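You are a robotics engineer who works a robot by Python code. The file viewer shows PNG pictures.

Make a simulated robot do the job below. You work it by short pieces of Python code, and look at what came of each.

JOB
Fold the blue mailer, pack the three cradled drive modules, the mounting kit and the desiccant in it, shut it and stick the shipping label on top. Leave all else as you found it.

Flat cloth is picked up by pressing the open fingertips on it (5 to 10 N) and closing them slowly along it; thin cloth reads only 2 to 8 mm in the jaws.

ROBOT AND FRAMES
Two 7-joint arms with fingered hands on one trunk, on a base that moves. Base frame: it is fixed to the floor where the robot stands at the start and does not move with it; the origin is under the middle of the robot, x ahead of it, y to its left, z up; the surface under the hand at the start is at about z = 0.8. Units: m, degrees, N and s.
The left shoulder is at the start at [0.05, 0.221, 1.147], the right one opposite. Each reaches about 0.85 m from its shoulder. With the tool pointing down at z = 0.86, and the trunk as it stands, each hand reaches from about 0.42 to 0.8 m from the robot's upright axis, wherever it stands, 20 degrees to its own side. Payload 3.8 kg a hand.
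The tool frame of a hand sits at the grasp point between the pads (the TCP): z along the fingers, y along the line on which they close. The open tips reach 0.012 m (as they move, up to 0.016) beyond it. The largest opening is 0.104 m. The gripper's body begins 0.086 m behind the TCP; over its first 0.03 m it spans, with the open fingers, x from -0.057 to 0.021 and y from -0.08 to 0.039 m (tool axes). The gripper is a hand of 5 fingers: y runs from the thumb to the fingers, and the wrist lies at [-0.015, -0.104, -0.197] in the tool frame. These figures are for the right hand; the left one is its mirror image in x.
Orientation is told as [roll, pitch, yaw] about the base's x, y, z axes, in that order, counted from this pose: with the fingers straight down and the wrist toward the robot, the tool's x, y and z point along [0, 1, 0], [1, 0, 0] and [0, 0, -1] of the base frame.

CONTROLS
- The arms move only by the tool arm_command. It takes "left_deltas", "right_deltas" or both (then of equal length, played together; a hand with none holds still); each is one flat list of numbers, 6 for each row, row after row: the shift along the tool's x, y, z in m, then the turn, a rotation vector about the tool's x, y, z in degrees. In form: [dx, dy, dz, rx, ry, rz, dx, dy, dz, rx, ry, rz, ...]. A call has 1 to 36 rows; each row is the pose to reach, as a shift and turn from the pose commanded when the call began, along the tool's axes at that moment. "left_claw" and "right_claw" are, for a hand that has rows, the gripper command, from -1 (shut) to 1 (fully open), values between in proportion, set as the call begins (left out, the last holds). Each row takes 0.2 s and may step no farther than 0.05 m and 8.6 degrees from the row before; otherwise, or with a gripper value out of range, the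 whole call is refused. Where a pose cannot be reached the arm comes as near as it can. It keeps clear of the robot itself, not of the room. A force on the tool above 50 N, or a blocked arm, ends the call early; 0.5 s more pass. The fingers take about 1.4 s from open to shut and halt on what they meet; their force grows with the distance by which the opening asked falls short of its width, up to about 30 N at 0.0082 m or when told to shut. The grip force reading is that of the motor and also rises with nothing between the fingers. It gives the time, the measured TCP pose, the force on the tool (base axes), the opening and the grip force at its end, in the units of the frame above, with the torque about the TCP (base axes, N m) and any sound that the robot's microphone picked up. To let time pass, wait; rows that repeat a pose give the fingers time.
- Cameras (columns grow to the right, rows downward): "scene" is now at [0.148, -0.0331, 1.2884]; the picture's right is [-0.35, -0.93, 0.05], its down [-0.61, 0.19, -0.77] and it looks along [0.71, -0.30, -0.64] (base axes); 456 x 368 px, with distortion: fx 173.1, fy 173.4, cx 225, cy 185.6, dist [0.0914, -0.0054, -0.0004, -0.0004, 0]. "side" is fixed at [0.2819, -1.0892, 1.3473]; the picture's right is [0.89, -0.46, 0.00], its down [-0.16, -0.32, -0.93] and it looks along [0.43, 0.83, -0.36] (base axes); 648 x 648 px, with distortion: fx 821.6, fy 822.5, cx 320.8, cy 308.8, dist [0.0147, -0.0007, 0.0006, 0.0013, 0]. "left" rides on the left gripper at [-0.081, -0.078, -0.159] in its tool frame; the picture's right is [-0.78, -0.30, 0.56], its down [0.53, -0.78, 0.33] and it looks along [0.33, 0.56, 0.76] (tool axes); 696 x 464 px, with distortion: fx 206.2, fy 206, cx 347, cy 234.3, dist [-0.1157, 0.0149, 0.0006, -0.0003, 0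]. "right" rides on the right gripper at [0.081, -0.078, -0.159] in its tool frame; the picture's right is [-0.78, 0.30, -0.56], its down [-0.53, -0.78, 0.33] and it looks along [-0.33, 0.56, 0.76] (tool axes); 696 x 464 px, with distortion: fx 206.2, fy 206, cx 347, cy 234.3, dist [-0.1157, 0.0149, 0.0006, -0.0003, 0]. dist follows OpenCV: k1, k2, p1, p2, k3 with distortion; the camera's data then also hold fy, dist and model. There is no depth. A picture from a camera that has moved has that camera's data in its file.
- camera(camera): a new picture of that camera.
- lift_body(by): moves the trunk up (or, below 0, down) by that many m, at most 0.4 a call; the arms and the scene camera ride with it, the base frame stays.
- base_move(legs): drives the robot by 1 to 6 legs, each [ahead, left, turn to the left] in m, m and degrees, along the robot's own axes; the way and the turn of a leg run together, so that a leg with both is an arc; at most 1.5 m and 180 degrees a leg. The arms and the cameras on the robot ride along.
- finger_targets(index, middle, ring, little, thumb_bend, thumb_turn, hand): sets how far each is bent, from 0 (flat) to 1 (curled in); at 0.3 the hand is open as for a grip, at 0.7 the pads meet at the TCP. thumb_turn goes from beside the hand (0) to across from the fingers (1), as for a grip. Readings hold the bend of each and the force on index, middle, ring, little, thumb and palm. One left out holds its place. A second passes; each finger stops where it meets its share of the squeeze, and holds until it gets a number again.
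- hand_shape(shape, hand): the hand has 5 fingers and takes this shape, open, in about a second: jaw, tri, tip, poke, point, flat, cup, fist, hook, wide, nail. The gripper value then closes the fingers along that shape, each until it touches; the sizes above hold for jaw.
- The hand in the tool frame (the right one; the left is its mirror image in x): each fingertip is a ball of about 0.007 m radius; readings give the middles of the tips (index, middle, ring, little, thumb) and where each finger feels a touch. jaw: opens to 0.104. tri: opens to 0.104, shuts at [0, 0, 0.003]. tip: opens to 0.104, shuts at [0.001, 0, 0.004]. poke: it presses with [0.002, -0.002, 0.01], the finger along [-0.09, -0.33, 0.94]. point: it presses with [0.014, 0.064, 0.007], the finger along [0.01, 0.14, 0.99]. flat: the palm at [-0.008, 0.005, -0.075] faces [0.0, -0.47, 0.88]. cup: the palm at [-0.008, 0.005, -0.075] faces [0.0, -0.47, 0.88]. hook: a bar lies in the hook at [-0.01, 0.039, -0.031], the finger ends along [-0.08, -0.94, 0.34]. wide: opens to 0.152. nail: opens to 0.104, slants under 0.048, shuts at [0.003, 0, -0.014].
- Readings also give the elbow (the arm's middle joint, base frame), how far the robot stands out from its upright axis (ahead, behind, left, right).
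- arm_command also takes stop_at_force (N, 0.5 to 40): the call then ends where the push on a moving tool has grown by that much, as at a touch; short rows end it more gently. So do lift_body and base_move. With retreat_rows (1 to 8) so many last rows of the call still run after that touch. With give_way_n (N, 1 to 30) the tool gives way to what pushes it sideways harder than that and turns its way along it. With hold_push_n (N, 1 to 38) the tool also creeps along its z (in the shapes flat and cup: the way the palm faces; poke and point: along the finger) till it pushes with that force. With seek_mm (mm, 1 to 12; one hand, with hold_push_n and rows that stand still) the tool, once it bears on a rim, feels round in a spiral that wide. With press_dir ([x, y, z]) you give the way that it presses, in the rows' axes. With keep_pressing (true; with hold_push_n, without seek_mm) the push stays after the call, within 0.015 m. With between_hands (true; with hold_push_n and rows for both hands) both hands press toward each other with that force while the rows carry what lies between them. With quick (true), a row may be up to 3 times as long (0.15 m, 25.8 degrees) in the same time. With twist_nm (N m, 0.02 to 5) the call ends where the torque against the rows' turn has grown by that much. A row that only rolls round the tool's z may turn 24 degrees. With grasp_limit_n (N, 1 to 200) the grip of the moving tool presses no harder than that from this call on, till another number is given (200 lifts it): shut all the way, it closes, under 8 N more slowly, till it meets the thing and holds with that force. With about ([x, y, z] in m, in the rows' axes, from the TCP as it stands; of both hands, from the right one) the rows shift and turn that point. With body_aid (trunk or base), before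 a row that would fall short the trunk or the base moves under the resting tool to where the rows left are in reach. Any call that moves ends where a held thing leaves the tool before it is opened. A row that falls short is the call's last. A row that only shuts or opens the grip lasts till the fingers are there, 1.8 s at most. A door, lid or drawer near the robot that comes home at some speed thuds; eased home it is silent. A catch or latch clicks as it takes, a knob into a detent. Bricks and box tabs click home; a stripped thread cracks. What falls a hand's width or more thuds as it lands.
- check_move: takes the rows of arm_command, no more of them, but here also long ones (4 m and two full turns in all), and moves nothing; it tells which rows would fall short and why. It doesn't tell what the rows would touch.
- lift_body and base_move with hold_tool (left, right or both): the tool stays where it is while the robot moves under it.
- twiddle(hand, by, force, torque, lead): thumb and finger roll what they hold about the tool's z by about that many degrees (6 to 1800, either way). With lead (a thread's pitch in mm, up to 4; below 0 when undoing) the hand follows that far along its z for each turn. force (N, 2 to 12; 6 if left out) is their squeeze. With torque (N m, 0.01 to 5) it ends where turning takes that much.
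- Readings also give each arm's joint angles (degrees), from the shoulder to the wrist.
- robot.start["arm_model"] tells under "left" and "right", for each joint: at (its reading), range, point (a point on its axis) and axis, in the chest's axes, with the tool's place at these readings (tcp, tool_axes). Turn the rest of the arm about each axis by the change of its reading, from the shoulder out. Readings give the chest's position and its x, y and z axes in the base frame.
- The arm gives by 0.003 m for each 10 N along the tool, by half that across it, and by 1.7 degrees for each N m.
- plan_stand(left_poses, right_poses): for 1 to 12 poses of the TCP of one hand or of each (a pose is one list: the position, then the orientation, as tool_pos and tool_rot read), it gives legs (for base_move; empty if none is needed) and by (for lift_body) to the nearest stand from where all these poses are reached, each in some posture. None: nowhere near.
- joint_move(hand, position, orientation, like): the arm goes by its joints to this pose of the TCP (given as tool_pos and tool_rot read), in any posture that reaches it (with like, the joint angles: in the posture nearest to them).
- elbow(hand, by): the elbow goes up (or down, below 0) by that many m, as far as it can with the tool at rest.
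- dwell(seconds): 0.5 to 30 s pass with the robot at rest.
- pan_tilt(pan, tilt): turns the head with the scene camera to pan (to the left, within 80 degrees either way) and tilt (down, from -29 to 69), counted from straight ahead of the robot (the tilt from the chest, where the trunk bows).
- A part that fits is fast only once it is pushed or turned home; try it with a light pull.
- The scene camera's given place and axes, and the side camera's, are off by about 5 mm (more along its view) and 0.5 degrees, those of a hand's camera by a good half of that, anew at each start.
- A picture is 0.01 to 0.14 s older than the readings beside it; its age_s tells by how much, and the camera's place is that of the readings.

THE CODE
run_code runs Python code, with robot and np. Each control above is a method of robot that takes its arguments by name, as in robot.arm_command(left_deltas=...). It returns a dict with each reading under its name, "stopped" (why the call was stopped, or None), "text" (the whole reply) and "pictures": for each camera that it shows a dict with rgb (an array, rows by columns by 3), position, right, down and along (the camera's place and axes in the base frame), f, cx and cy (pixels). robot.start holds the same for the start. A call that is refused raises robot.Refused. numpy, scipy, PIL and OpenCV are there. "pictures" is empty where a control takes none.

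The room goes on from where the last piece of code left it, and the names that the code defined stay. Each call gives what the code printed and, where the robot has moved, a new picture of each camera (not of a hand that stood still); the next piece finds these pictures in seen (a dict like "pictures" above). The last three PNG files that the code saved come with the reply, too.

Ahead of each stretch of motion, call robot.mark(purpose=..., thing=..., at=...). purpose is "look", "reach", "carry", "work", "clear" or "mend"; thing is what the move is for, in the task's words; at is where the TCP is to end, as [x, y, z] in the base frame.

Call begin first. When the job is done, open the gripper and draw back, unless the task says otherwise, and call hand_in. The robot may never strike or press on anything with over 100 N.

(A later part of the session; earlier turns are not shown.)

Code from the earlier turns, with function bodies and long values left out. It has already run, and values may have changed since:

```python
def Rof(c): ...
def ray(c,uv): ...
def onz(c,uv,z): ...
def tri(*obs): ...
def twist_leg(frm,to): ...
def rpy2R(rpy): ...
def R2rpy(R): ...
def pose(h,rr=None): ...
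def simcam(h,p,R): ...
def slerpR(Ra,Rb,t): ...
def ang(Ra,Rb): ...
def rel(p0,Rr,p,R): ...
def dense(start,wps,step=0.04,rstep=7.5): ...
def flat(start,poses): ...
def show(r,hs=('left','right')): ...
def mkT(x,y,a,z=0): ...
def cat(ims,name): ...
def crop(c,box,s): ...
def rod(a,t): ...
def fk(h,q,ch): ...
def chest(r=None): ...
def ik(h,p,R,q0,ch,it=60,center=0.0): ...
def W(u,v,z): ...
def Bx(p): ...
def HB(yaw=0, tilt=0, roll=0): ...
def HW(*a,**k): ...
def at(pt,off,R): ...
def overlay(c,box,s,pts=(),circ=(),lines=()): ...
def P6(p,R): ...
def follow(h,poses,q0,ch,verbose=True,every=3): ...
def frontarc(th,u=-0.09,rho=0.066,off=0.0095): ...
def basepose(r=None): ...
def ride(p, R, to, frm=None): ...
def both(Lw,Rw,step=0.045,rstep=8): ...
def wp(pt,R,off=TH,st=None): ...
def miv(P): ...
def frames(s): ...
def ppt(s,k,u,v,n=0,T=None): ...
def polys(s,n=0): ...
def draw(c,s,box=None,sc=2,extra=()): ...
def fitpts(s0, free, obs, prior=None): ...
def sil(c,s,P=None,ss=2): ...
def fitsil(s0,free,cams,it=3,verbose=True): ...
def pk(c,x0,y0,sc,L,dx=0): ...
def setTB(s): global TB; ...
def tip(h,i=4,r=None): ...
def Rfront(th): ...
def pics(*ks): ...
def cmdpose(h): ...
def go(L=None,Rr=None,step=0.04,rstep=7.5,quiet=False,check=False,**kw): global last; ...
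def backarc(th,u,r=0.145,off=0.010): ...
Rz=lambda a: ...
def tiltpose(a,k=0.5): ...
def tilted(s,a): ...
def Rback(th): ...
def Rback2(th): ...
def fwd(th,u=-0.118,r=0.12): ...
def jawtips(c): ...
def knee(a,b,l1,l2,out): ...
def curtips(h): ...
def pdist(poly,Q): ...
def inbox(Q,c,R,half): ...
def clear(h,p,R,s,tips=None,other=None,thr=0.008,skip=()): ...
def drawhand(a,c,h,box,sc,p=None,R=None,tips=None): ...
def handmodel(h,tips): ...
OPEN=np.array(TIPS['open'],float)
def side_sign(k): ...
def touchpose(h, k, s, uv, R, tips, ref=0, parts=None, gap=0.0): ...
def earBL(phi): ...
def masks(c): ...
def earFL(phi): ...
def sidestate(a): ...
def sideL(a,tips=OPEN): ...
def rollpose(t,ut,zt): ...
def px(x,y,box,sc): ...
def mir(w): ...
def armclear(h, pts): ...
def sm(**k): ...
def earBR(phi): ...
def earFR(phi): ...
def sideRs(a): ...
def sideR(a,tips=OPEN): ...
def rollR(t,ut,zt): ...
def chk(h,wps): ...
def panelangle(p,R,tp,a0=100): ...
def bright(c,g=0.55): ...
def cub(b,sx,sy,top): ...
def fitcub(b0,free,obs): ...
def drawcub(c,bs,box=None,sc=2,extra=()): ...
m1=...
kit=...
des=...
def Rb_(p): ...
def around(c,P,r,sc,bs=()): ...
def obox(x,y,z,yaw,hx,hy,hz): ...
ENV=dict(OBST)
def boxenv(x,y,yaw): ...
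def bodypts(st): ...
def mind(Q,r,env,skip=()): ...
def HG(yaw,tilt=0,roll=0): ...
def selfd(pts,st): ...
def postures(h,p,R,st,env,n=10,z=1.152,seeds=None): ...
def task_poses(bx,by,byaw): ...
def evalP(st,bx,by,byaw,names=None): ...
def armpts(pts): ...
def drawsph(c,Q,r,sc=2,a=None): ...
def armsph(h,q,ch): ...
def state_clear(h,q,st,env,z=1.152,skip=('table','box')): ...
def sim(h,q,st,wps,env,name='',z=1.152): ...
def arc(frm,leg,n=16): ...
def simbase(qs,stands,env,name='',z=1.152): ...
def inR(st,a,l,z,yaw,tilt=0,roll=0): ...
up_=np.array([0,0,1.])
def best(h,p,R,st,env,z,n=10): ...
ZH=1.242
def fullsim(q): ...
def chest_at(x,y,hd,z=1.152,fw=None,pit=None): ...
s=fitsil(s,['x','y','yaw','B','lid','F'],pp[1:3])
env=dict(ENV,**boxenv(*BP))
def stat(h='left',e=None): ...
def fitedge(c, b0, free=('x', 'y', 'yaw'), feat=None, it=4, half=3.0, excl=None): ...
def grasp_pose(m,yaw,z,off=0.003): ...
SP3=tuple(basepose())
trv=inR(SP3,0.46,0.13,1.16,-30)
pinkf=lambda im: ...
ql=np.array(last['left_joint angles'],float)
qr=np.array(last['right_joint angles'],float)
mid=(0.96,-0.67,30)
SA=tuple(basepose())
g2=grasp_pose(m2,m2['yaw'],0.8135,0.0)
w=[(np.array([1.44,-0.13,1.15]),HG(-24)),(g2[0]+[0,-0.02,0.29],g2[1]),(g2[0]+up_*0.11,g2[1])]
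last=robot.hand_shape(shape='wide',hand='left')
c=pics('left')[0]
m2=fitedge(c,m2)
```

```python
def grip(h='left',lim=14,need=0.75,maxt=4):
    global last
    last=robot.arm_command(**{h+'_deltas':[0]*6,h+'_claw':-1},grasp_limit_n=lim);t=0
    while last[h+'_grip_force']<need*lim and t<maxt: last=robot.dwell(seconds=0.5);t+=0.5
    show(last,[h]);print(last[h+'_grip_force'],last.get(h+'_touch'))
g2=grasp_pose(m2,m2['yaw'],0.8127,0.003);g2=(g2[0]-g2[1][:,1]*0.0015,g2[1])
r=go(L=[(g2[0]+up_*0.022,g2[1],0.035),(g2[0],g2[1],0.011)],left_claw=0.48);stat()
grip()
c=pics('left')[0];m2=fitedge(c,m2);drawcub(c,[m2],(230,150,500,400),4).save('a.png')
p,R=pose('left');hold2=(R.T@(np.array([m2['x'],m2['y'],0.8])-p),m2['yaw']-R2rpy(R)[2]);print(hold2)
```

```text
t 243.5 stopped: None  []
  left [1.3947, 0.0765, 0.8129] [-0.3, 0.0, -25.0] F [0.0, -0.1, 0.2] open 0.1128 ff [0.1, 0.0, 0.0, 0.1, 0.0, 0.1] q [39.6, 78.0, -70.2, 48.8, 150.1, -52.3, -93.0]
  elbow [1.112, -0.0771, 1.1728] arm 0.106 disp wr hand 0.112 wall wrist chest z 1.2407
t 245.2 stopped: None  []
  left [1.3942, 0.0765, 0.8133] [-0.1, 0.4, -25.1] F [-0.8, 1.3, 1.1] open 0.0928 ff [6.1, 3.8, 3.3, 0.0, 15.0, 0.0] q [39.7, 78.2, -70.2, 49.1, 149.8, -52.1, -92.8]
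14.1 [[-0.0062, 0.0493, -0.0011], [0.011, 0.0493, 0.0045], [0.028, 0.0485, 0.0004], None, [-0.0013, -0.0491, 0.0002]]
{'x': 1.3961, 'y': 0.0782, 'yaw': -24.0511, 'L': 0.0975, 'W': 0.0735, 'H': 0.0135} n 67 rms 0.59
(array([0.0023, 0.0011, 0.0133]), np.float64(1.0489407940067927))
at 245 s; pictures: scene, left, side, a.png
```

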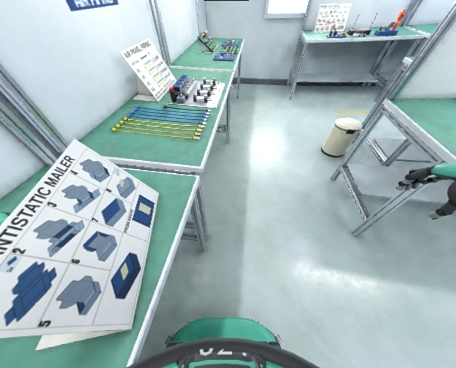

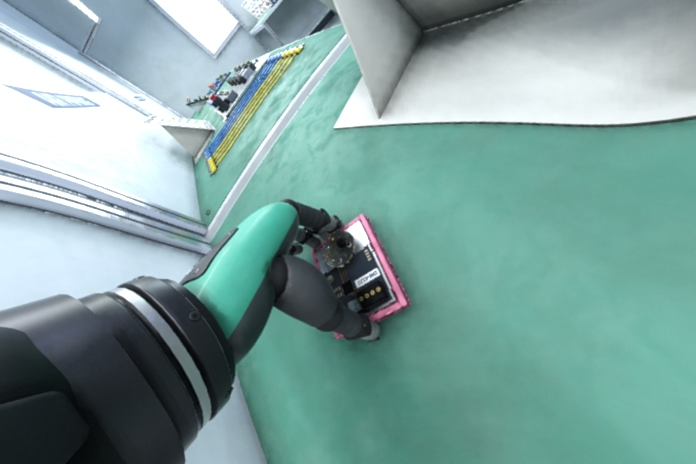

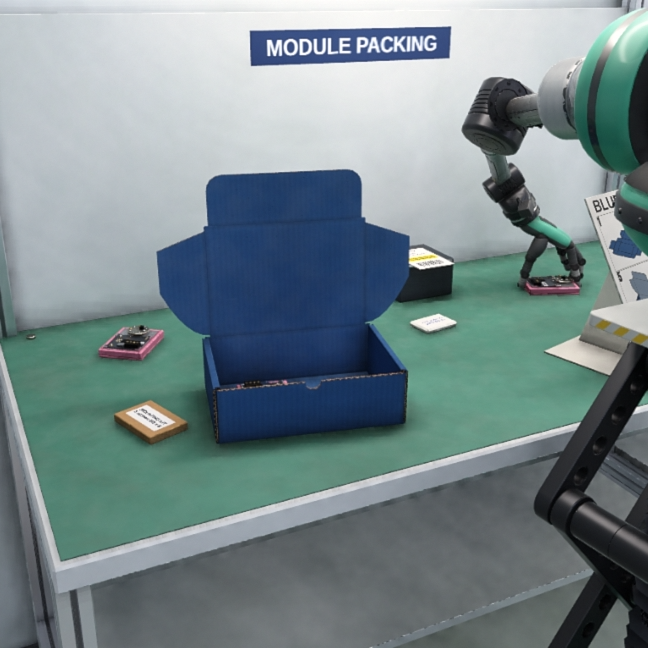

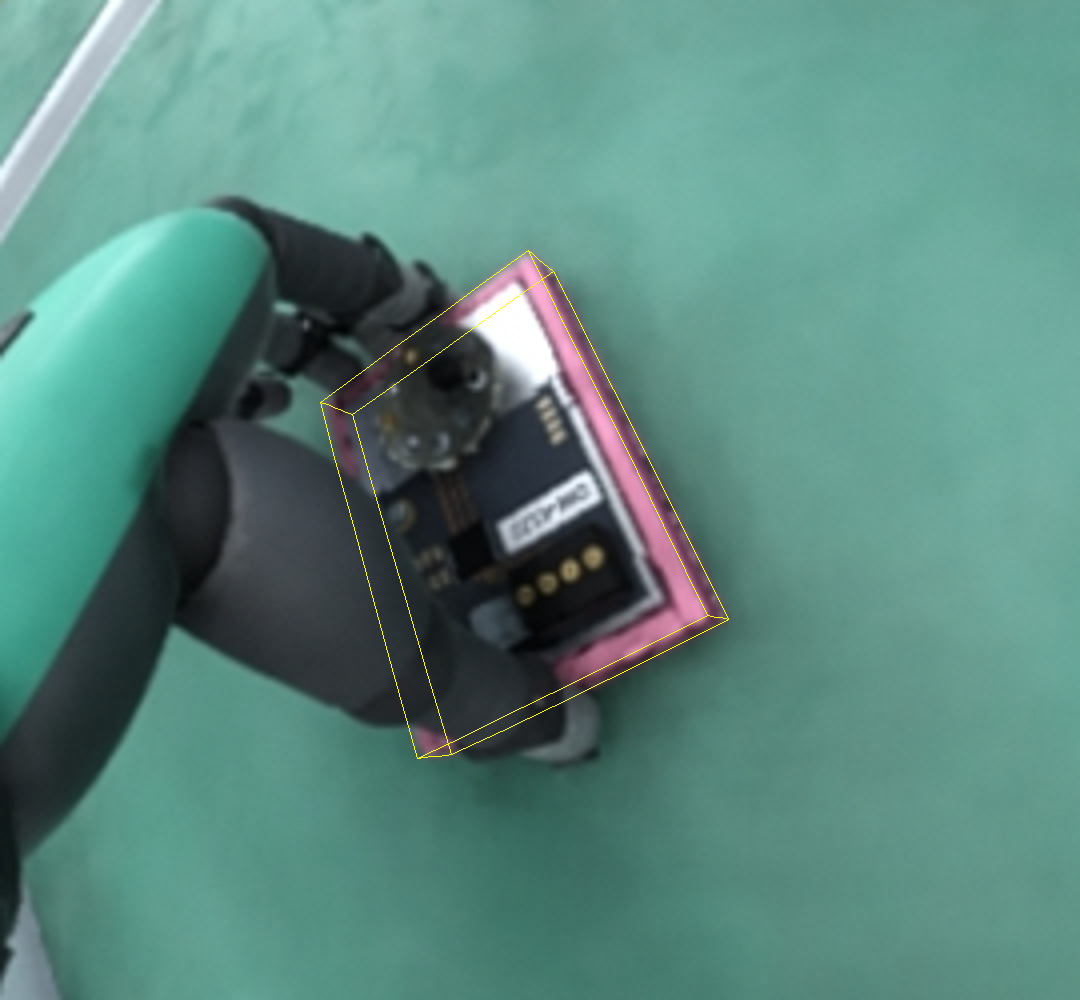

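```python
robot.mark(purpose='carry',thing='drive module 2',at=[float(x) for x in W(0.04,0.003,0.017)])
w=[(p+up_*0.012,R,0.012),(p+up_*0.04,R,0.03)]
r=go(L=w);print(last.get('left_touch'))
assert r['stopped'] is None and r['left_opening']>0.088
trv=inR(SA,0.45,0.13,1.16,-8)
w=[(p+[0,-0.005,0.17],R),(p+[0.005,-0.04,0.30],R),(np.array([1.44,-0.14,1.16]),HG(-18)),trv]
q=sim('left',np.array(last['left_joint angles'],float),SA,w,env,'back',ZH)
r=go(L=w,step=0.045);stat();print(last.get('left_touch'))
ql=np.array(last['left_joint angles'],float);qr=np.array(last['right_joint angles'],float)
SP=(0.715,-0.612,67)
for mid in [(0.94,-0.67,36),(0.93,-0.68,40)]: simbase({'left':ql,'right':qr},[SA,mid,SP],env,'A->P',ZH)
for z in (1.152,ZH):
    o=best('left',np.array([m1['x'],m1['y'],0.8125]),HG(51),SP,env,z,10);print(z,[(x[0],x[1]) for x in o[:1]],o[0][3] if o else None)
```

```text
t 246.2 stopped: None  []
  left [1.3939, 0.077, 0.8516] [0.0, 0.1, -25.1] F [-0.6, -0.3, -1.4] open 0.0931 ff [6.1, 4.3, 3.0, 0.0, 13.5, 0.0] q [40.9, 83.9, -68.9, 56.2, 147.3, -52.3, -88.1]
[[-0.0056, 0.0494, -0.0008], [0.0111, 0.0494, 0.0042], [0.0271, 0.0485, 0.0003], None, [-0.0011, -0.0491, 0.0006]]
back [-16, 143, 35, 124, 100, -45, 62] elb [ 1.17 -0.18  1.46] err 0.0 dq 8 jm 4 (0.103, 'wall', 'wr') (0.072, 'card', 'index')
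t 250.3 stopped: None  []
  left [1.5195, -0.4018, 1.163] [0.2, -0.2, -1.6] F [-0.5, 0.0, -1.9] open 0.0922 ff [6.0, 4.2, 3.0, 0.1, 13.0, 0.1] q [70.5, 43.8, -42.7, 122.4, 57.8, -103.8, 49.8]
  elbow [1.282, -0.1506, 1.1726] arm 0.036 card elb hand 0.223 prop12 little chest z 1.2412
[[-0.0064, 0.0494, -0.0002], [0.0104, 0.0484, 0.0035], [0.0277, 0.0478, -0.0002], None, [0.0002, -0.0492, 0.0018]]
A->P body (0.042, 'table', [0.76, -0.61, 61.19]) {'left': [(0.039, 'card', 'elb'), (0.037, 'tuck', 'middle')], 'right': [(0.236, 'prop02', 'wr'), (0.126, 'card', 'index')]}
A->P body (0.042, 'table', [1.06, -0.59, 10.6]) {'left': [(0.039, 'card', 'elb'), (0.037, 'tuck', 'middle')], 'right': [(0.236, 'prop02', 'wr'), (0.126, 'card', 'index')]}
1.152 [((0.062, 'lid', 'fore'), [65, 44, -45, 46, 77, -54, -29])] (0.027, 'lid', 'cam')
1.242 [] None
at 250 s; pictures: scene, left, side
```

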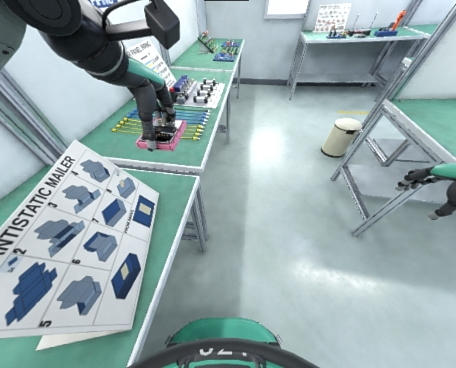

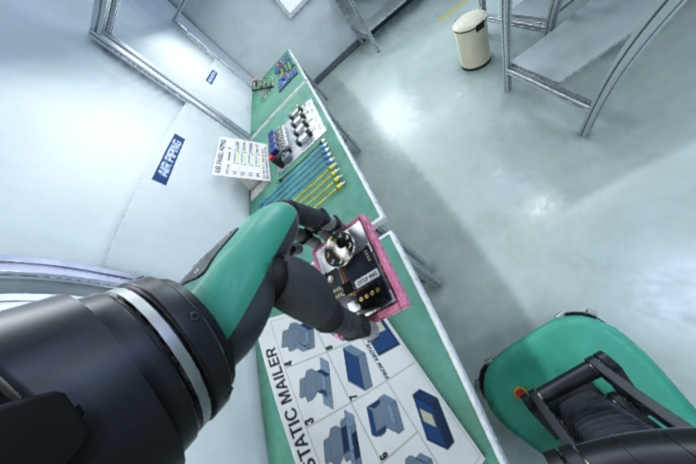

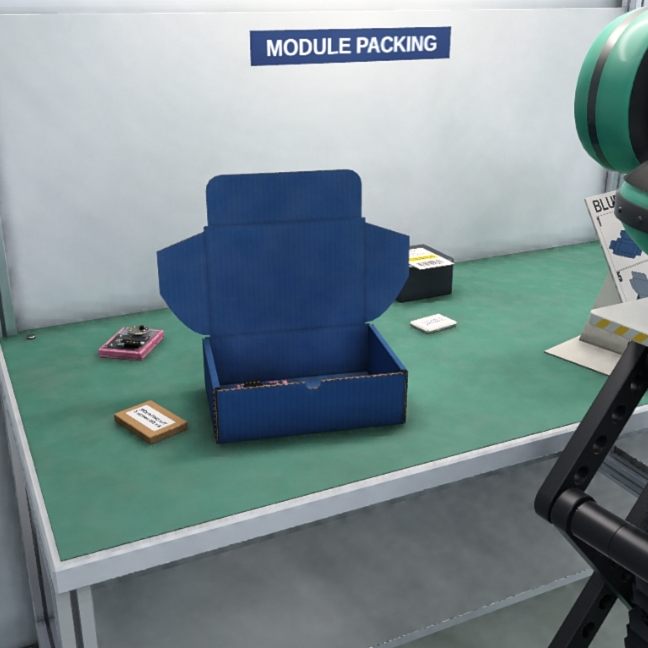

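```python
mid=(0.94,-0.67,36)
last=robot.base_move(legs=[twist_leg(SA,mid),twist_leg(mid,SP)]);show(last,['left']);SP=tuple(basepose());print(SP,Bx(pose('left')[0]),last.get('left_touch'));stat()
c=pics('left')[0];draw(c,s).save('a.png')
```

```text
t 254.3 stopped: None  []
  left [0.7672, -0.1424, 1.163] [0.0, -0.3, 59.6] F [0.0, -1.1, -1.2] open 0.0944 ff [4.9, 3.9, 2.9, 0.0, 11.6, 0.0] q [70.4, 43.9, -42.6, 122.5, 57.9, -103.7, 49.7]
(0.7174, -0.6138, 67.8) [0.0286 0.011  0.363 ] [[-0.0062, 0.0493, -0.0002], [0.0108, 0.0481, 0.0043], [0.0287, 0.0482, 0.0011], None, [0.0006, -0.0496, 0.0013]]
  elbow [0.4314, -0.2359, 1.1734] arm 0.201 tuck wr hand 0.041 tuck middle chest z 1.2405
at 254 s; pictures: scene, right, left, side, a.png
```

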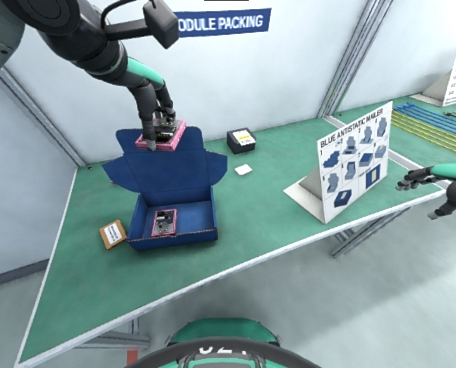

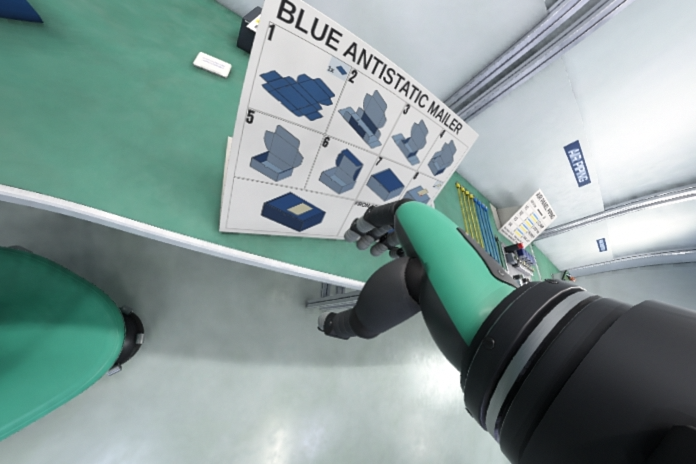

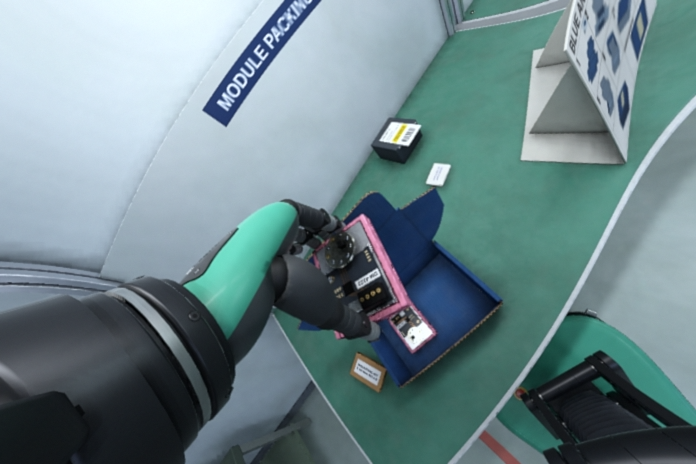

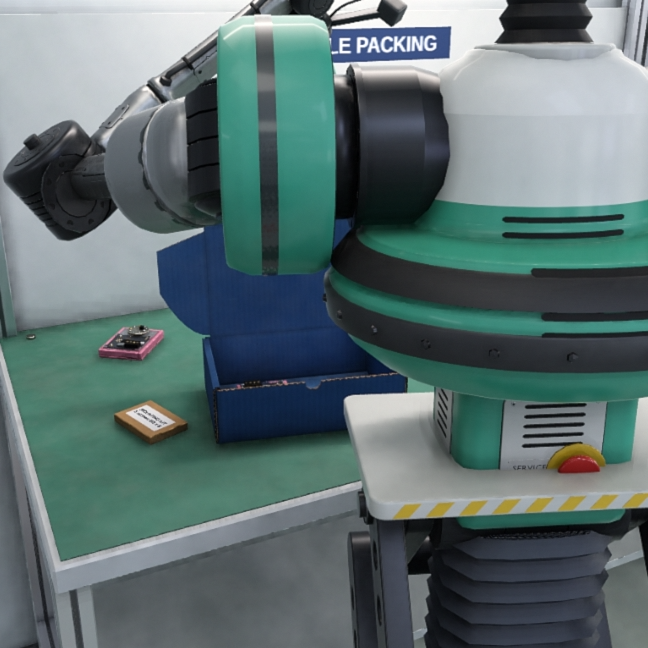

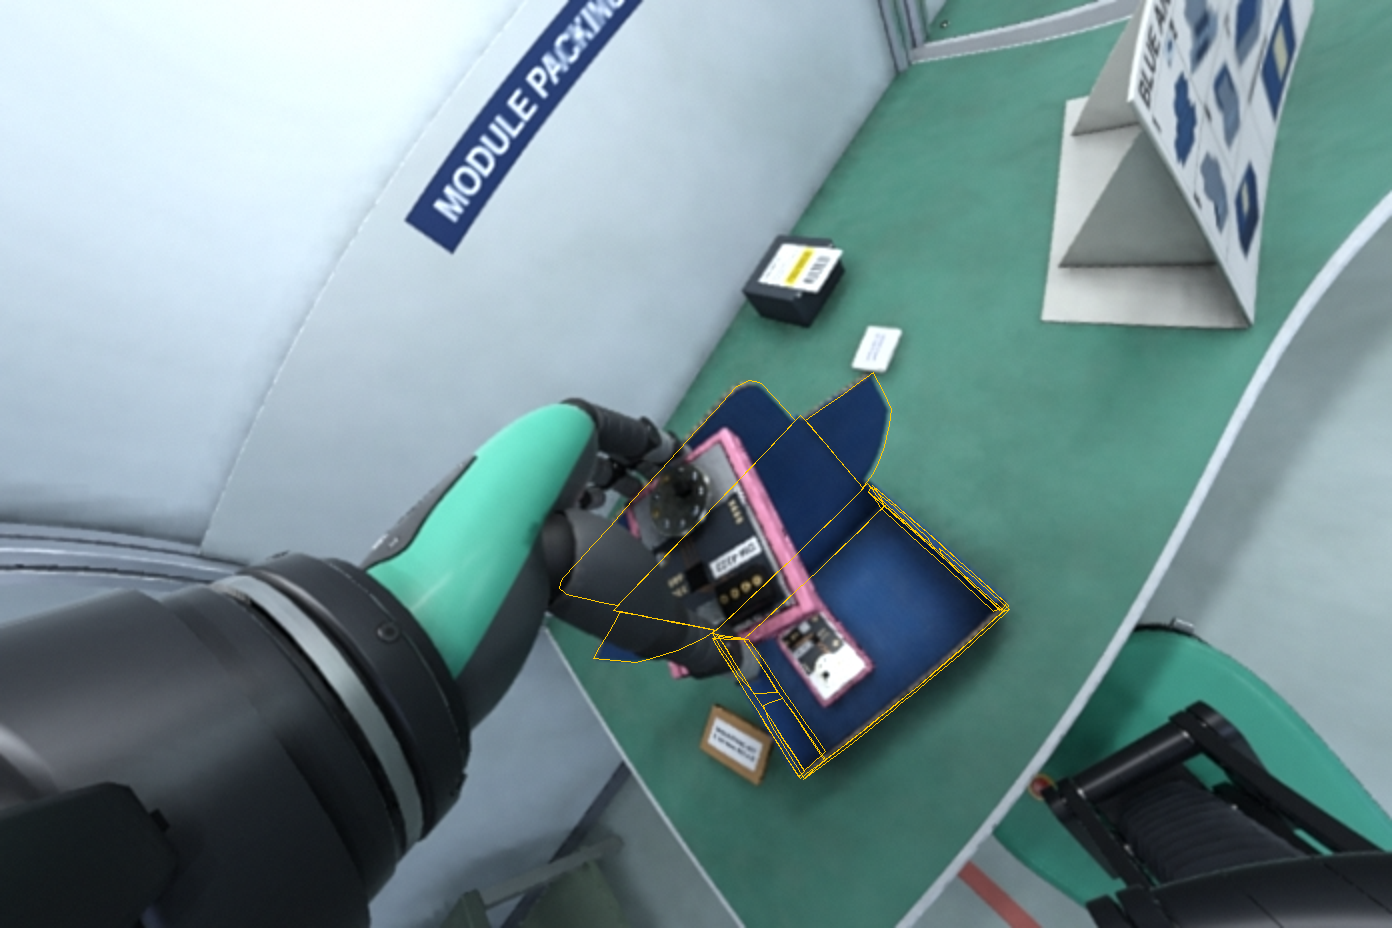

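```python
BP=(s['x'],s['y'],s['yaw']);env=dict(ENV,**boxenv(*BP))
Rl2=HW(-0.7);Rst=HW(90)
wl=[(W(0.036,-0.012,0.31),HW(-8)),(W(0.040,-0.004,0.205),Rl2)]
wr=[(np.array([1.12,-0.42,1.0]),HG(115)),(W(0.162,-0.008,0.2),Rst)]
ql=sim('left',np.array(last['left_joint angles'],float),SP,wl,env,'L',ZH);qr=sim('right',np.array(last['right_joint angles'],float),SP,wr,env,'R',ZH)
qq=sim('left',ql,SP,[(W(0.04,0.002,0.017),Rl2),(W(0.0,0.002,0.017),Rl2)],env,'L low',1.152);qq=sim('right',qr,SP,[(W(0.171,-0.008,0.062),Rst)],env,'R low',1.152)
tl_=curtips('left')
for z in (0.115,0.06,0.017):
    print(z,clear('left',W(0.04,0.002,z),Rl2,s,tl_,other=(W(0.168,-0.008,max(0.062,z)),Rst,OPEN),thr=0.012))
print(clear('right',W(0.168,-0.008,0.062),Rst,s,OPEN,other=(W(0.04,0.002,0.017),Rl2,tl_)))
go(L=wl,Rr=wr,step=0.048,rstep=8.4,check=True)
```

```text
L [53, 45, -56, 128, 33, -97, 69] elb [ 0.42 -0.26  1.11] err 0.0 dq 4 jm 11 (0.127, 'tuck', 'wr') (0.017, 'lid', 'middleP')
R [65, 31, -61, 94, 91, -77, -43] elb [ 1.14 -0.5   1.13] err 0.0 dq 5 jm 10 (0.099, 'lid', 'wr') (0.042, 'lid', 'little')
L low [44, 55, -59, 129, 23, -82, 72] elb [ 0.37 -0.29  1.  ] err 0.0 dq 4 jm 15 (0.044, 'box', 'wr') (0.012, 'lid', 'middleP')
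R low [64, 34, -61, 98, 88, -73, -44] elb [ 1.15 -0.5   1.01] err 0.0 dq 2 jm 40 (0.044, 'lid', 'wr') (0.036, 'lid', 'palm')
0.115 []
0.06 []
0.017 [('base', 'middle', 3), ('table', 'middle', 6)]
[('eFR', 'index', 6), ('eBR', 'little', 6), ('sR', 'index', 7), ('pR', 'little', 0), ('iR', 'index', -1)]
CHECK 13 rows: every row is in reach
left fingertips at the last pose, as now bent (base frame): [[0.797, -0.11, 1.0], [0.78, -0.106, 0.999], [0.763, -0.103, 1.003], [0.749, -0.102, 1.02], [0.761, -0.213, 1.001]]
right fingertips at the last pose, as now bent (base frame): [[0.847, -0.192, 0.995], [0.851, -0.175, 0.995], [0.855, -0.158, 0.999], [0.858, -0.145, 1.012], [0.933, -0.208, 0.996]]
at 254 s; pictures: scene, side
```

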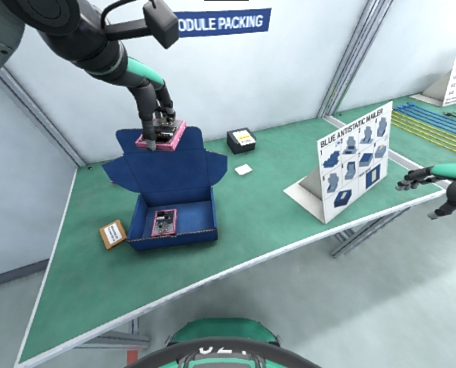

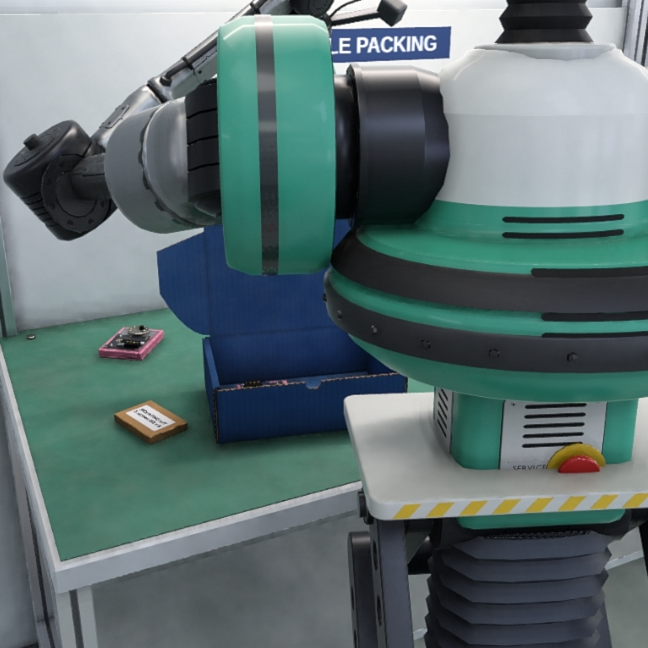

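```python
import inspect
print(s)
print(SP, ZH)
for h in ('left','right'):
    p,R=pose(h); print(h,np.round(p,4),np.round(R2rpy(R),1), np.round(Bx(p),4))
print('wl',[(np.round(a[0],3),np.round(R2rpy(a[1]),1)) for a in wl])
print('wr',[(np.round(a[0],3),np.round(R2rpy(a[1]),1)) for a in wr])
```

```text
{'x': 0.7367, 'y': -0.1455, 'yaw': -15.2, 'z': 0.0, 'rx': 0.0, 'ry': 0.0, 'F': 88, 'B': np.float64(86.0), 'eFL': 90, 'eFR': 90, 'eBL': 90, 'eBR': 90, 'sL': 90, 'pL': 90, 'iL': 90, 'sR': 90, 'pR': 90, 'iR': 90, 'lid': np.float64(-1.0), 'wL': 0, 'wR': 0.0, 'tuck': 0}
(0.7174, -0.6138, 67.8) 1.242
left [ 0.7672 -0.1424  1.163 ] [ 0.  -0.3 59.6] [0.0286 0.011  0.363 ]
right [ 1.3331 -0.4235  0.9819] [-0.1 -0.2 72.6] [ 0.6484 -0.1119  0.1819]
wl [(array([ 0.768, -0.167,  1.11 ]), array([ 0. ,  0. , 66.8])), (array([ 0.774, -0.16 ,  1.005]), array([ 0. ,  0. , 74.1]))]
wr [(array([ 1.12, -0.42,  1.  ]), array([  0.,   0., 115.])), (array([ 0.891, -0.196,  1.   ]), array([  0. ,   0. , 164.8]))]
at 254 s; pictures: none, as the robot has not moved
```

```python
from PIL import Image
cs=pics('side','scene','left')
Image.fromarray(cs[0]['rgb']).resize((972,972)).save('/tmp/a.png')
Image.fromarray(cs[1]['rgb']).resize((1140,920)).save('/tmp/b.png')
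Image.fromarray(cs[2]['rgb']).resize((1392,928)).save('/tmp/c.png')
print(hold2, m1, kit, des)
```

```text
(array([0.0023, 0.0011, 0.0133]), np.float64(1.0489407940067927)) {'x': np.float64(0.5773028696164573), 'y': np.float64(0.1704309132657597), 'yaw': np.float64(51.17666057203622), 'L': 0.097, 'W': 0.073, 'H': 0.0135} {'x': np.float64(0.5300840286487856), 'y': np.float64(-0.10638751577452965), 'yaw': np.float64(105.872587608464), 'L': np.float64(0.08904513711708402), 'W': np.float64(0.05891344284481768), 'H': np.float64(0.01027101879241515)} {'x': np.float64(1.0702035093643358), 'y': np.float64(0.020659053404006582), 'yaw': np.float64(8.83621874304279), 'L': np.float64(0.07059176661789827), 'W': np.float64(0.049360016458245976), 'H': np.float64(0.006373380828587284)}
at 254 s; pictures: a.png, b.png, c.png
```

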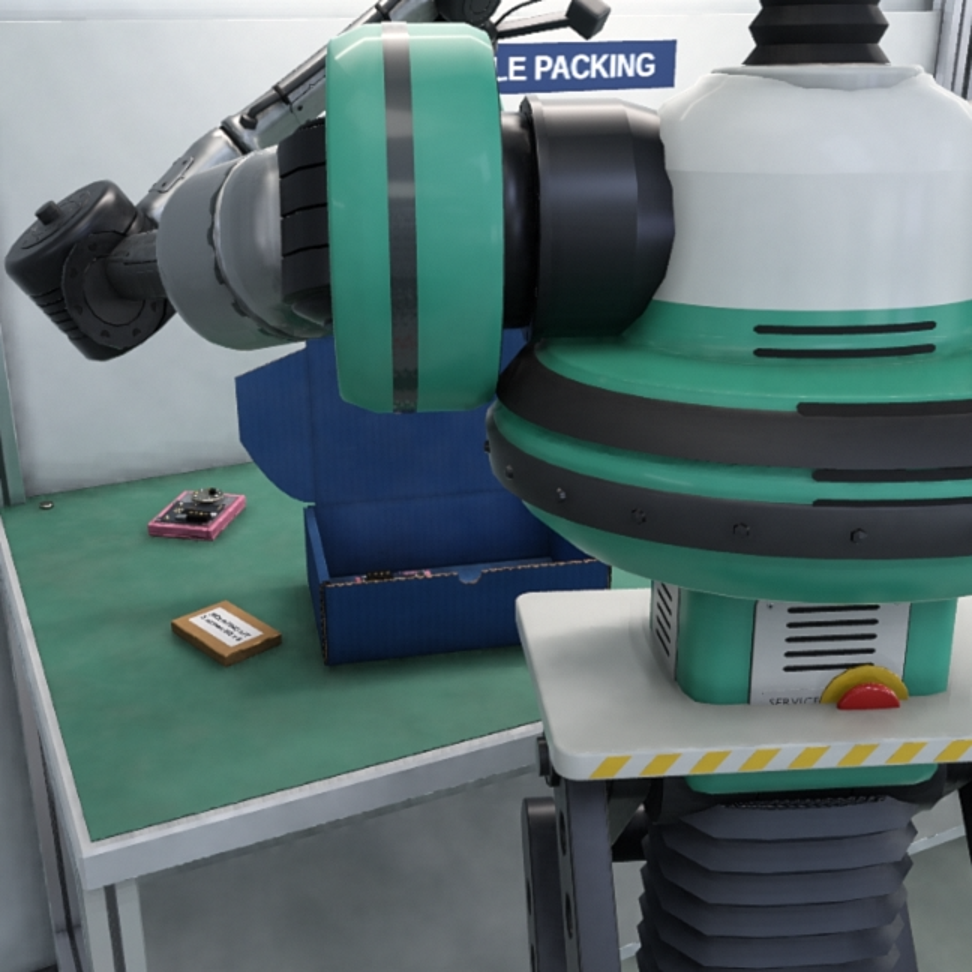

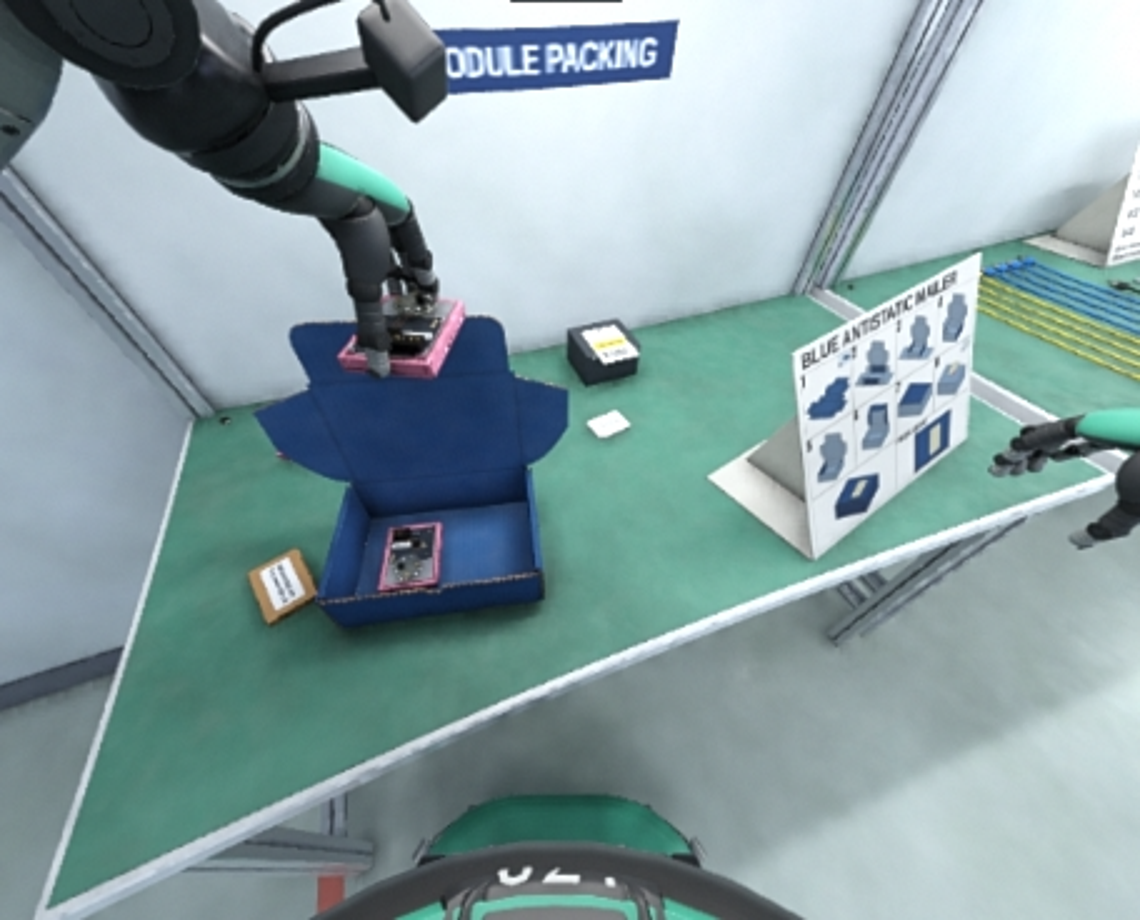

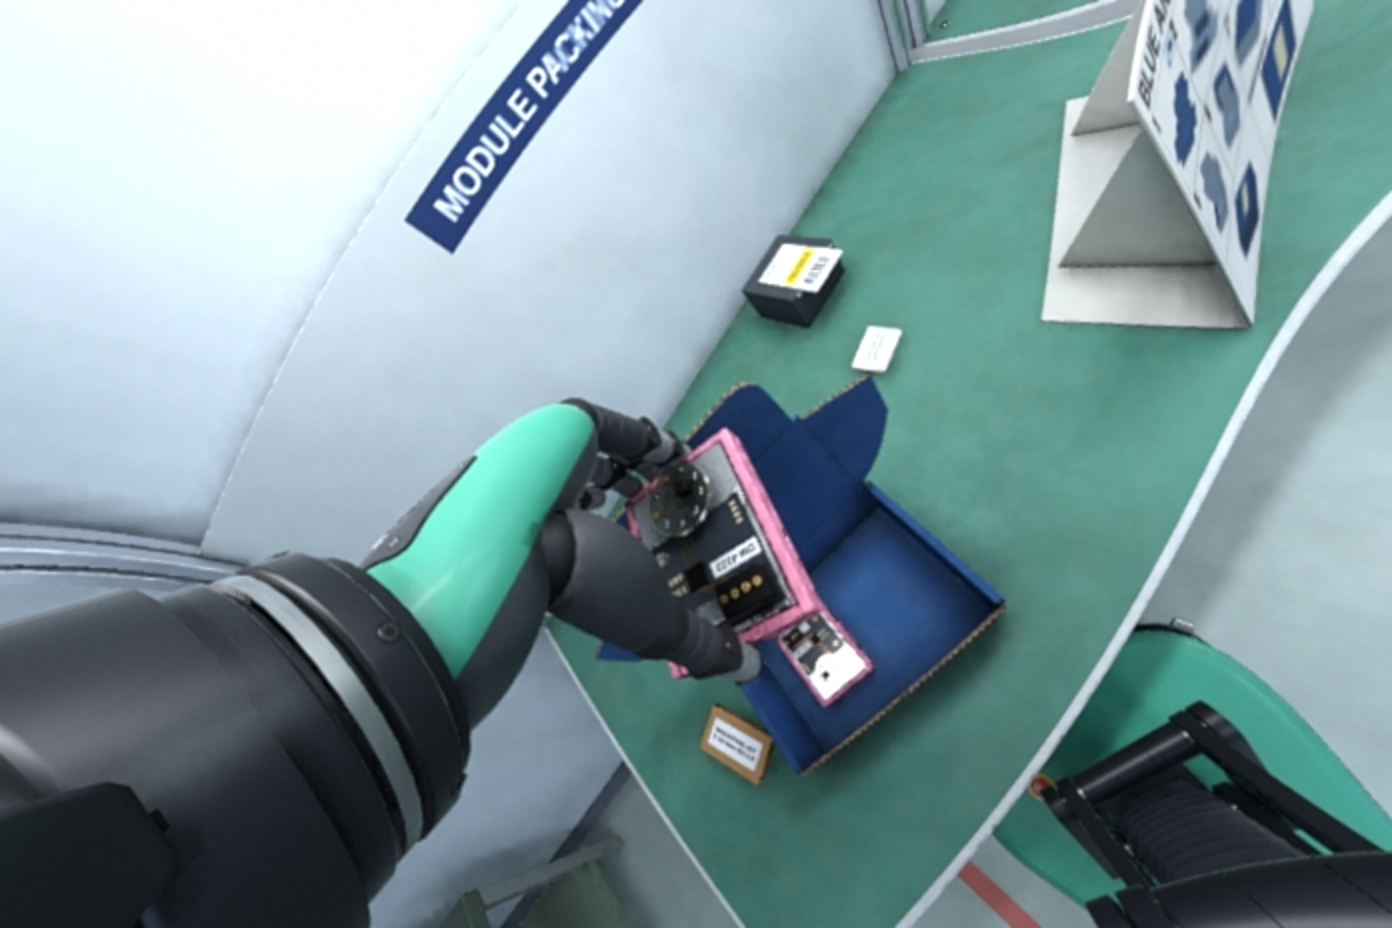

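```python
robot.mark(purpose="carry",thing="drive module 2",at=[float(v) for v in wl[-1][0]])
go(L=wl,Rr=wr,step=0.048,rstep=8.4,right_claw=1)
stat('left');stat('right')
for h in ('left','right'):
    p,R=pose(h); print(h,np.round(Bx(p),4),clear(h,p,R,s,thr=0.02))
```

```text
t 258.0 stopped: None  []
  left [0.7756, -0.1606, 1.0056] [-0.1, 0.3, 74.0] F [1.0, 1.0, -0.3] open 0.0944 ff [5.3, 4.1, 2.8, 0.0, 12.2, 0.0] q [54.0, 45.8, -56.9, 128.2, 34.2, -97.3, 69.8]
  right [0.8917, -0.1972, 0.9982] [-0.3, 0.3, 164.9] F [-0.2, -0.7, 0.4] open 0.0981 ff [0.0, 0.0, 0.0, 0.0, 0.0, 0.0] q [64.8, 30.0, -60.6, 93.3, 90.5, -77.1, -43.3]
  elbow [0.417, -0.2604, 1.1131] arm 0.125 tuck wr hand 0.018 lid middleP chest z 1.2414
  elbow [1.1394, -0.4974, 1.1246] arm 0.098 lid wr hand 0.043 lid little chest z 1.2414
left [ 0.0415 -0.0044  0.2056] []
right [ 0.1631 -0.0093  0.1982] []
at 258 s; pictures: scene, right, left, side
```

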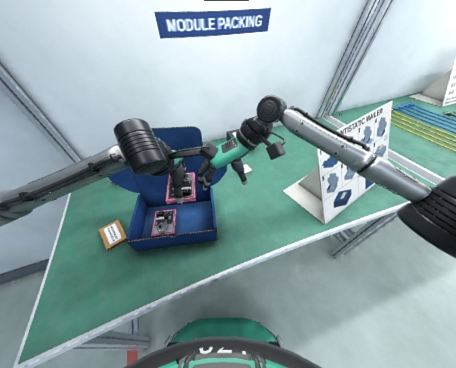

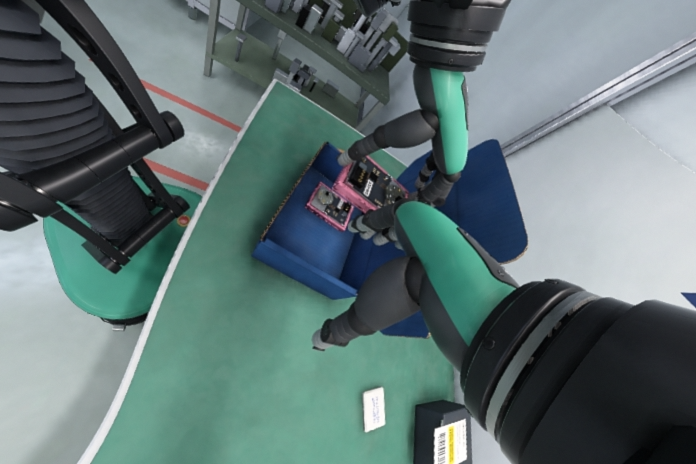

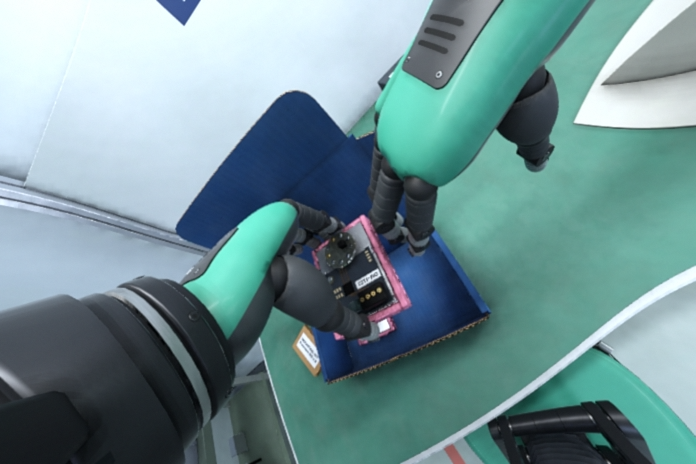

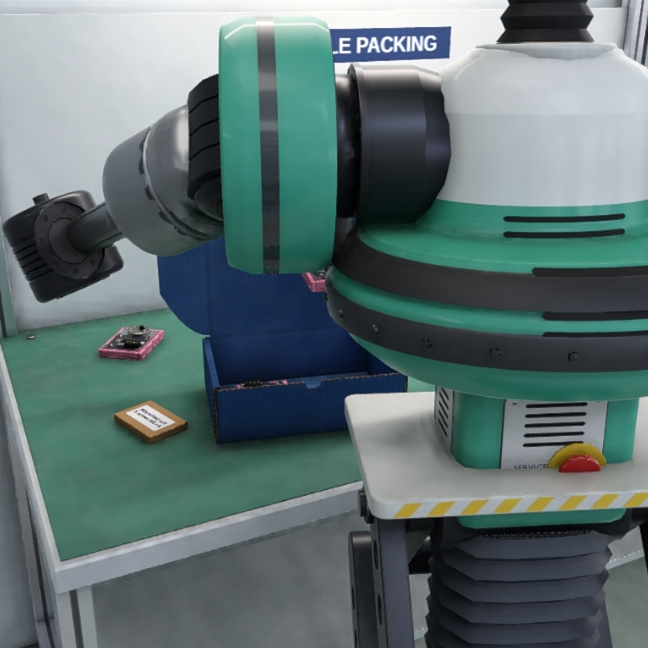

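```python
robot.mark(purpose="carry",thing="drive module 2",at=[float(v) for v in W(0.040,-0.004,0.115)])
last=robot.lift_body(by=-0.09);show(last)
stat('left');stat('right')
for h in ('left','right'):
    p,R=pose(h); print(h,np.round(Bx(p),4),clear(h,p,R,s,thr=0.02), np.round([Bx(p+R@t) for t in np.array(curtips(h))],4).tolist())
cs=pics('left','right','scene')
draw(cs[0],s,(200,100,560,440),3).save('/tmp/a.png')
draw(cs[1],s,(170,60,530,400),3).save('/tmp/b.png')
```

```text
t 259.7 stopped: None  []
  left [0.7761, -0.1609, 0.9162] [-0.2, 0.2, 74.0] F [0.3, 0.4, -0.9] open 0.0946 ff [5.2, 4.2, 2.6, 0.0, 12.0, 0.0] q [40.2, 34.9, -38.9, 133.4, 21.4, -107.8, 57.0]
  right [0.8907, -0.1964, 0.91] [0.1, 0.3, 164.9] F [-0.3, 0.2, 0.1] open 0.0981 ff [0.0, 0.0, 0.0, 0.0, 0.0, 0.0] q [59.3, 26.4, -47.7, 99.9, 81.6, -86.4, -39.6]
  elbow [0.4515, -0.2826, 0.9429] arm 0.074 table elb hand 0.018 lid middleP chest z 1.1497
  elbow [1.1286, -0.4864, 0.9885] arm 0.049 lid wr hand 0.04 lid palm chest z 1.1497
left [ 0.0421 -0.0045  0.1162] [] [[0.0381, 0.049, 0.1118], [0.0541, 0.0484, 0.1121], [0.0708, 0.048, 0.1156], [0.085, 0.044, 0.1315], [0.0415, -0.0595, 0.1129]]
right [ 0.162  -0.0087  0.11  ] [] [[0.1045, -0.0152, 0.1061], [0.1027, 0.0024, 0.1052], [0.1026, 0.019, 0.11], [0.1044, 0.0349, 0.1287], [0.221, -0.0084, 0.1083]]
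at 260 s; pictures: scene, right, left, side, a.png, b.png
```

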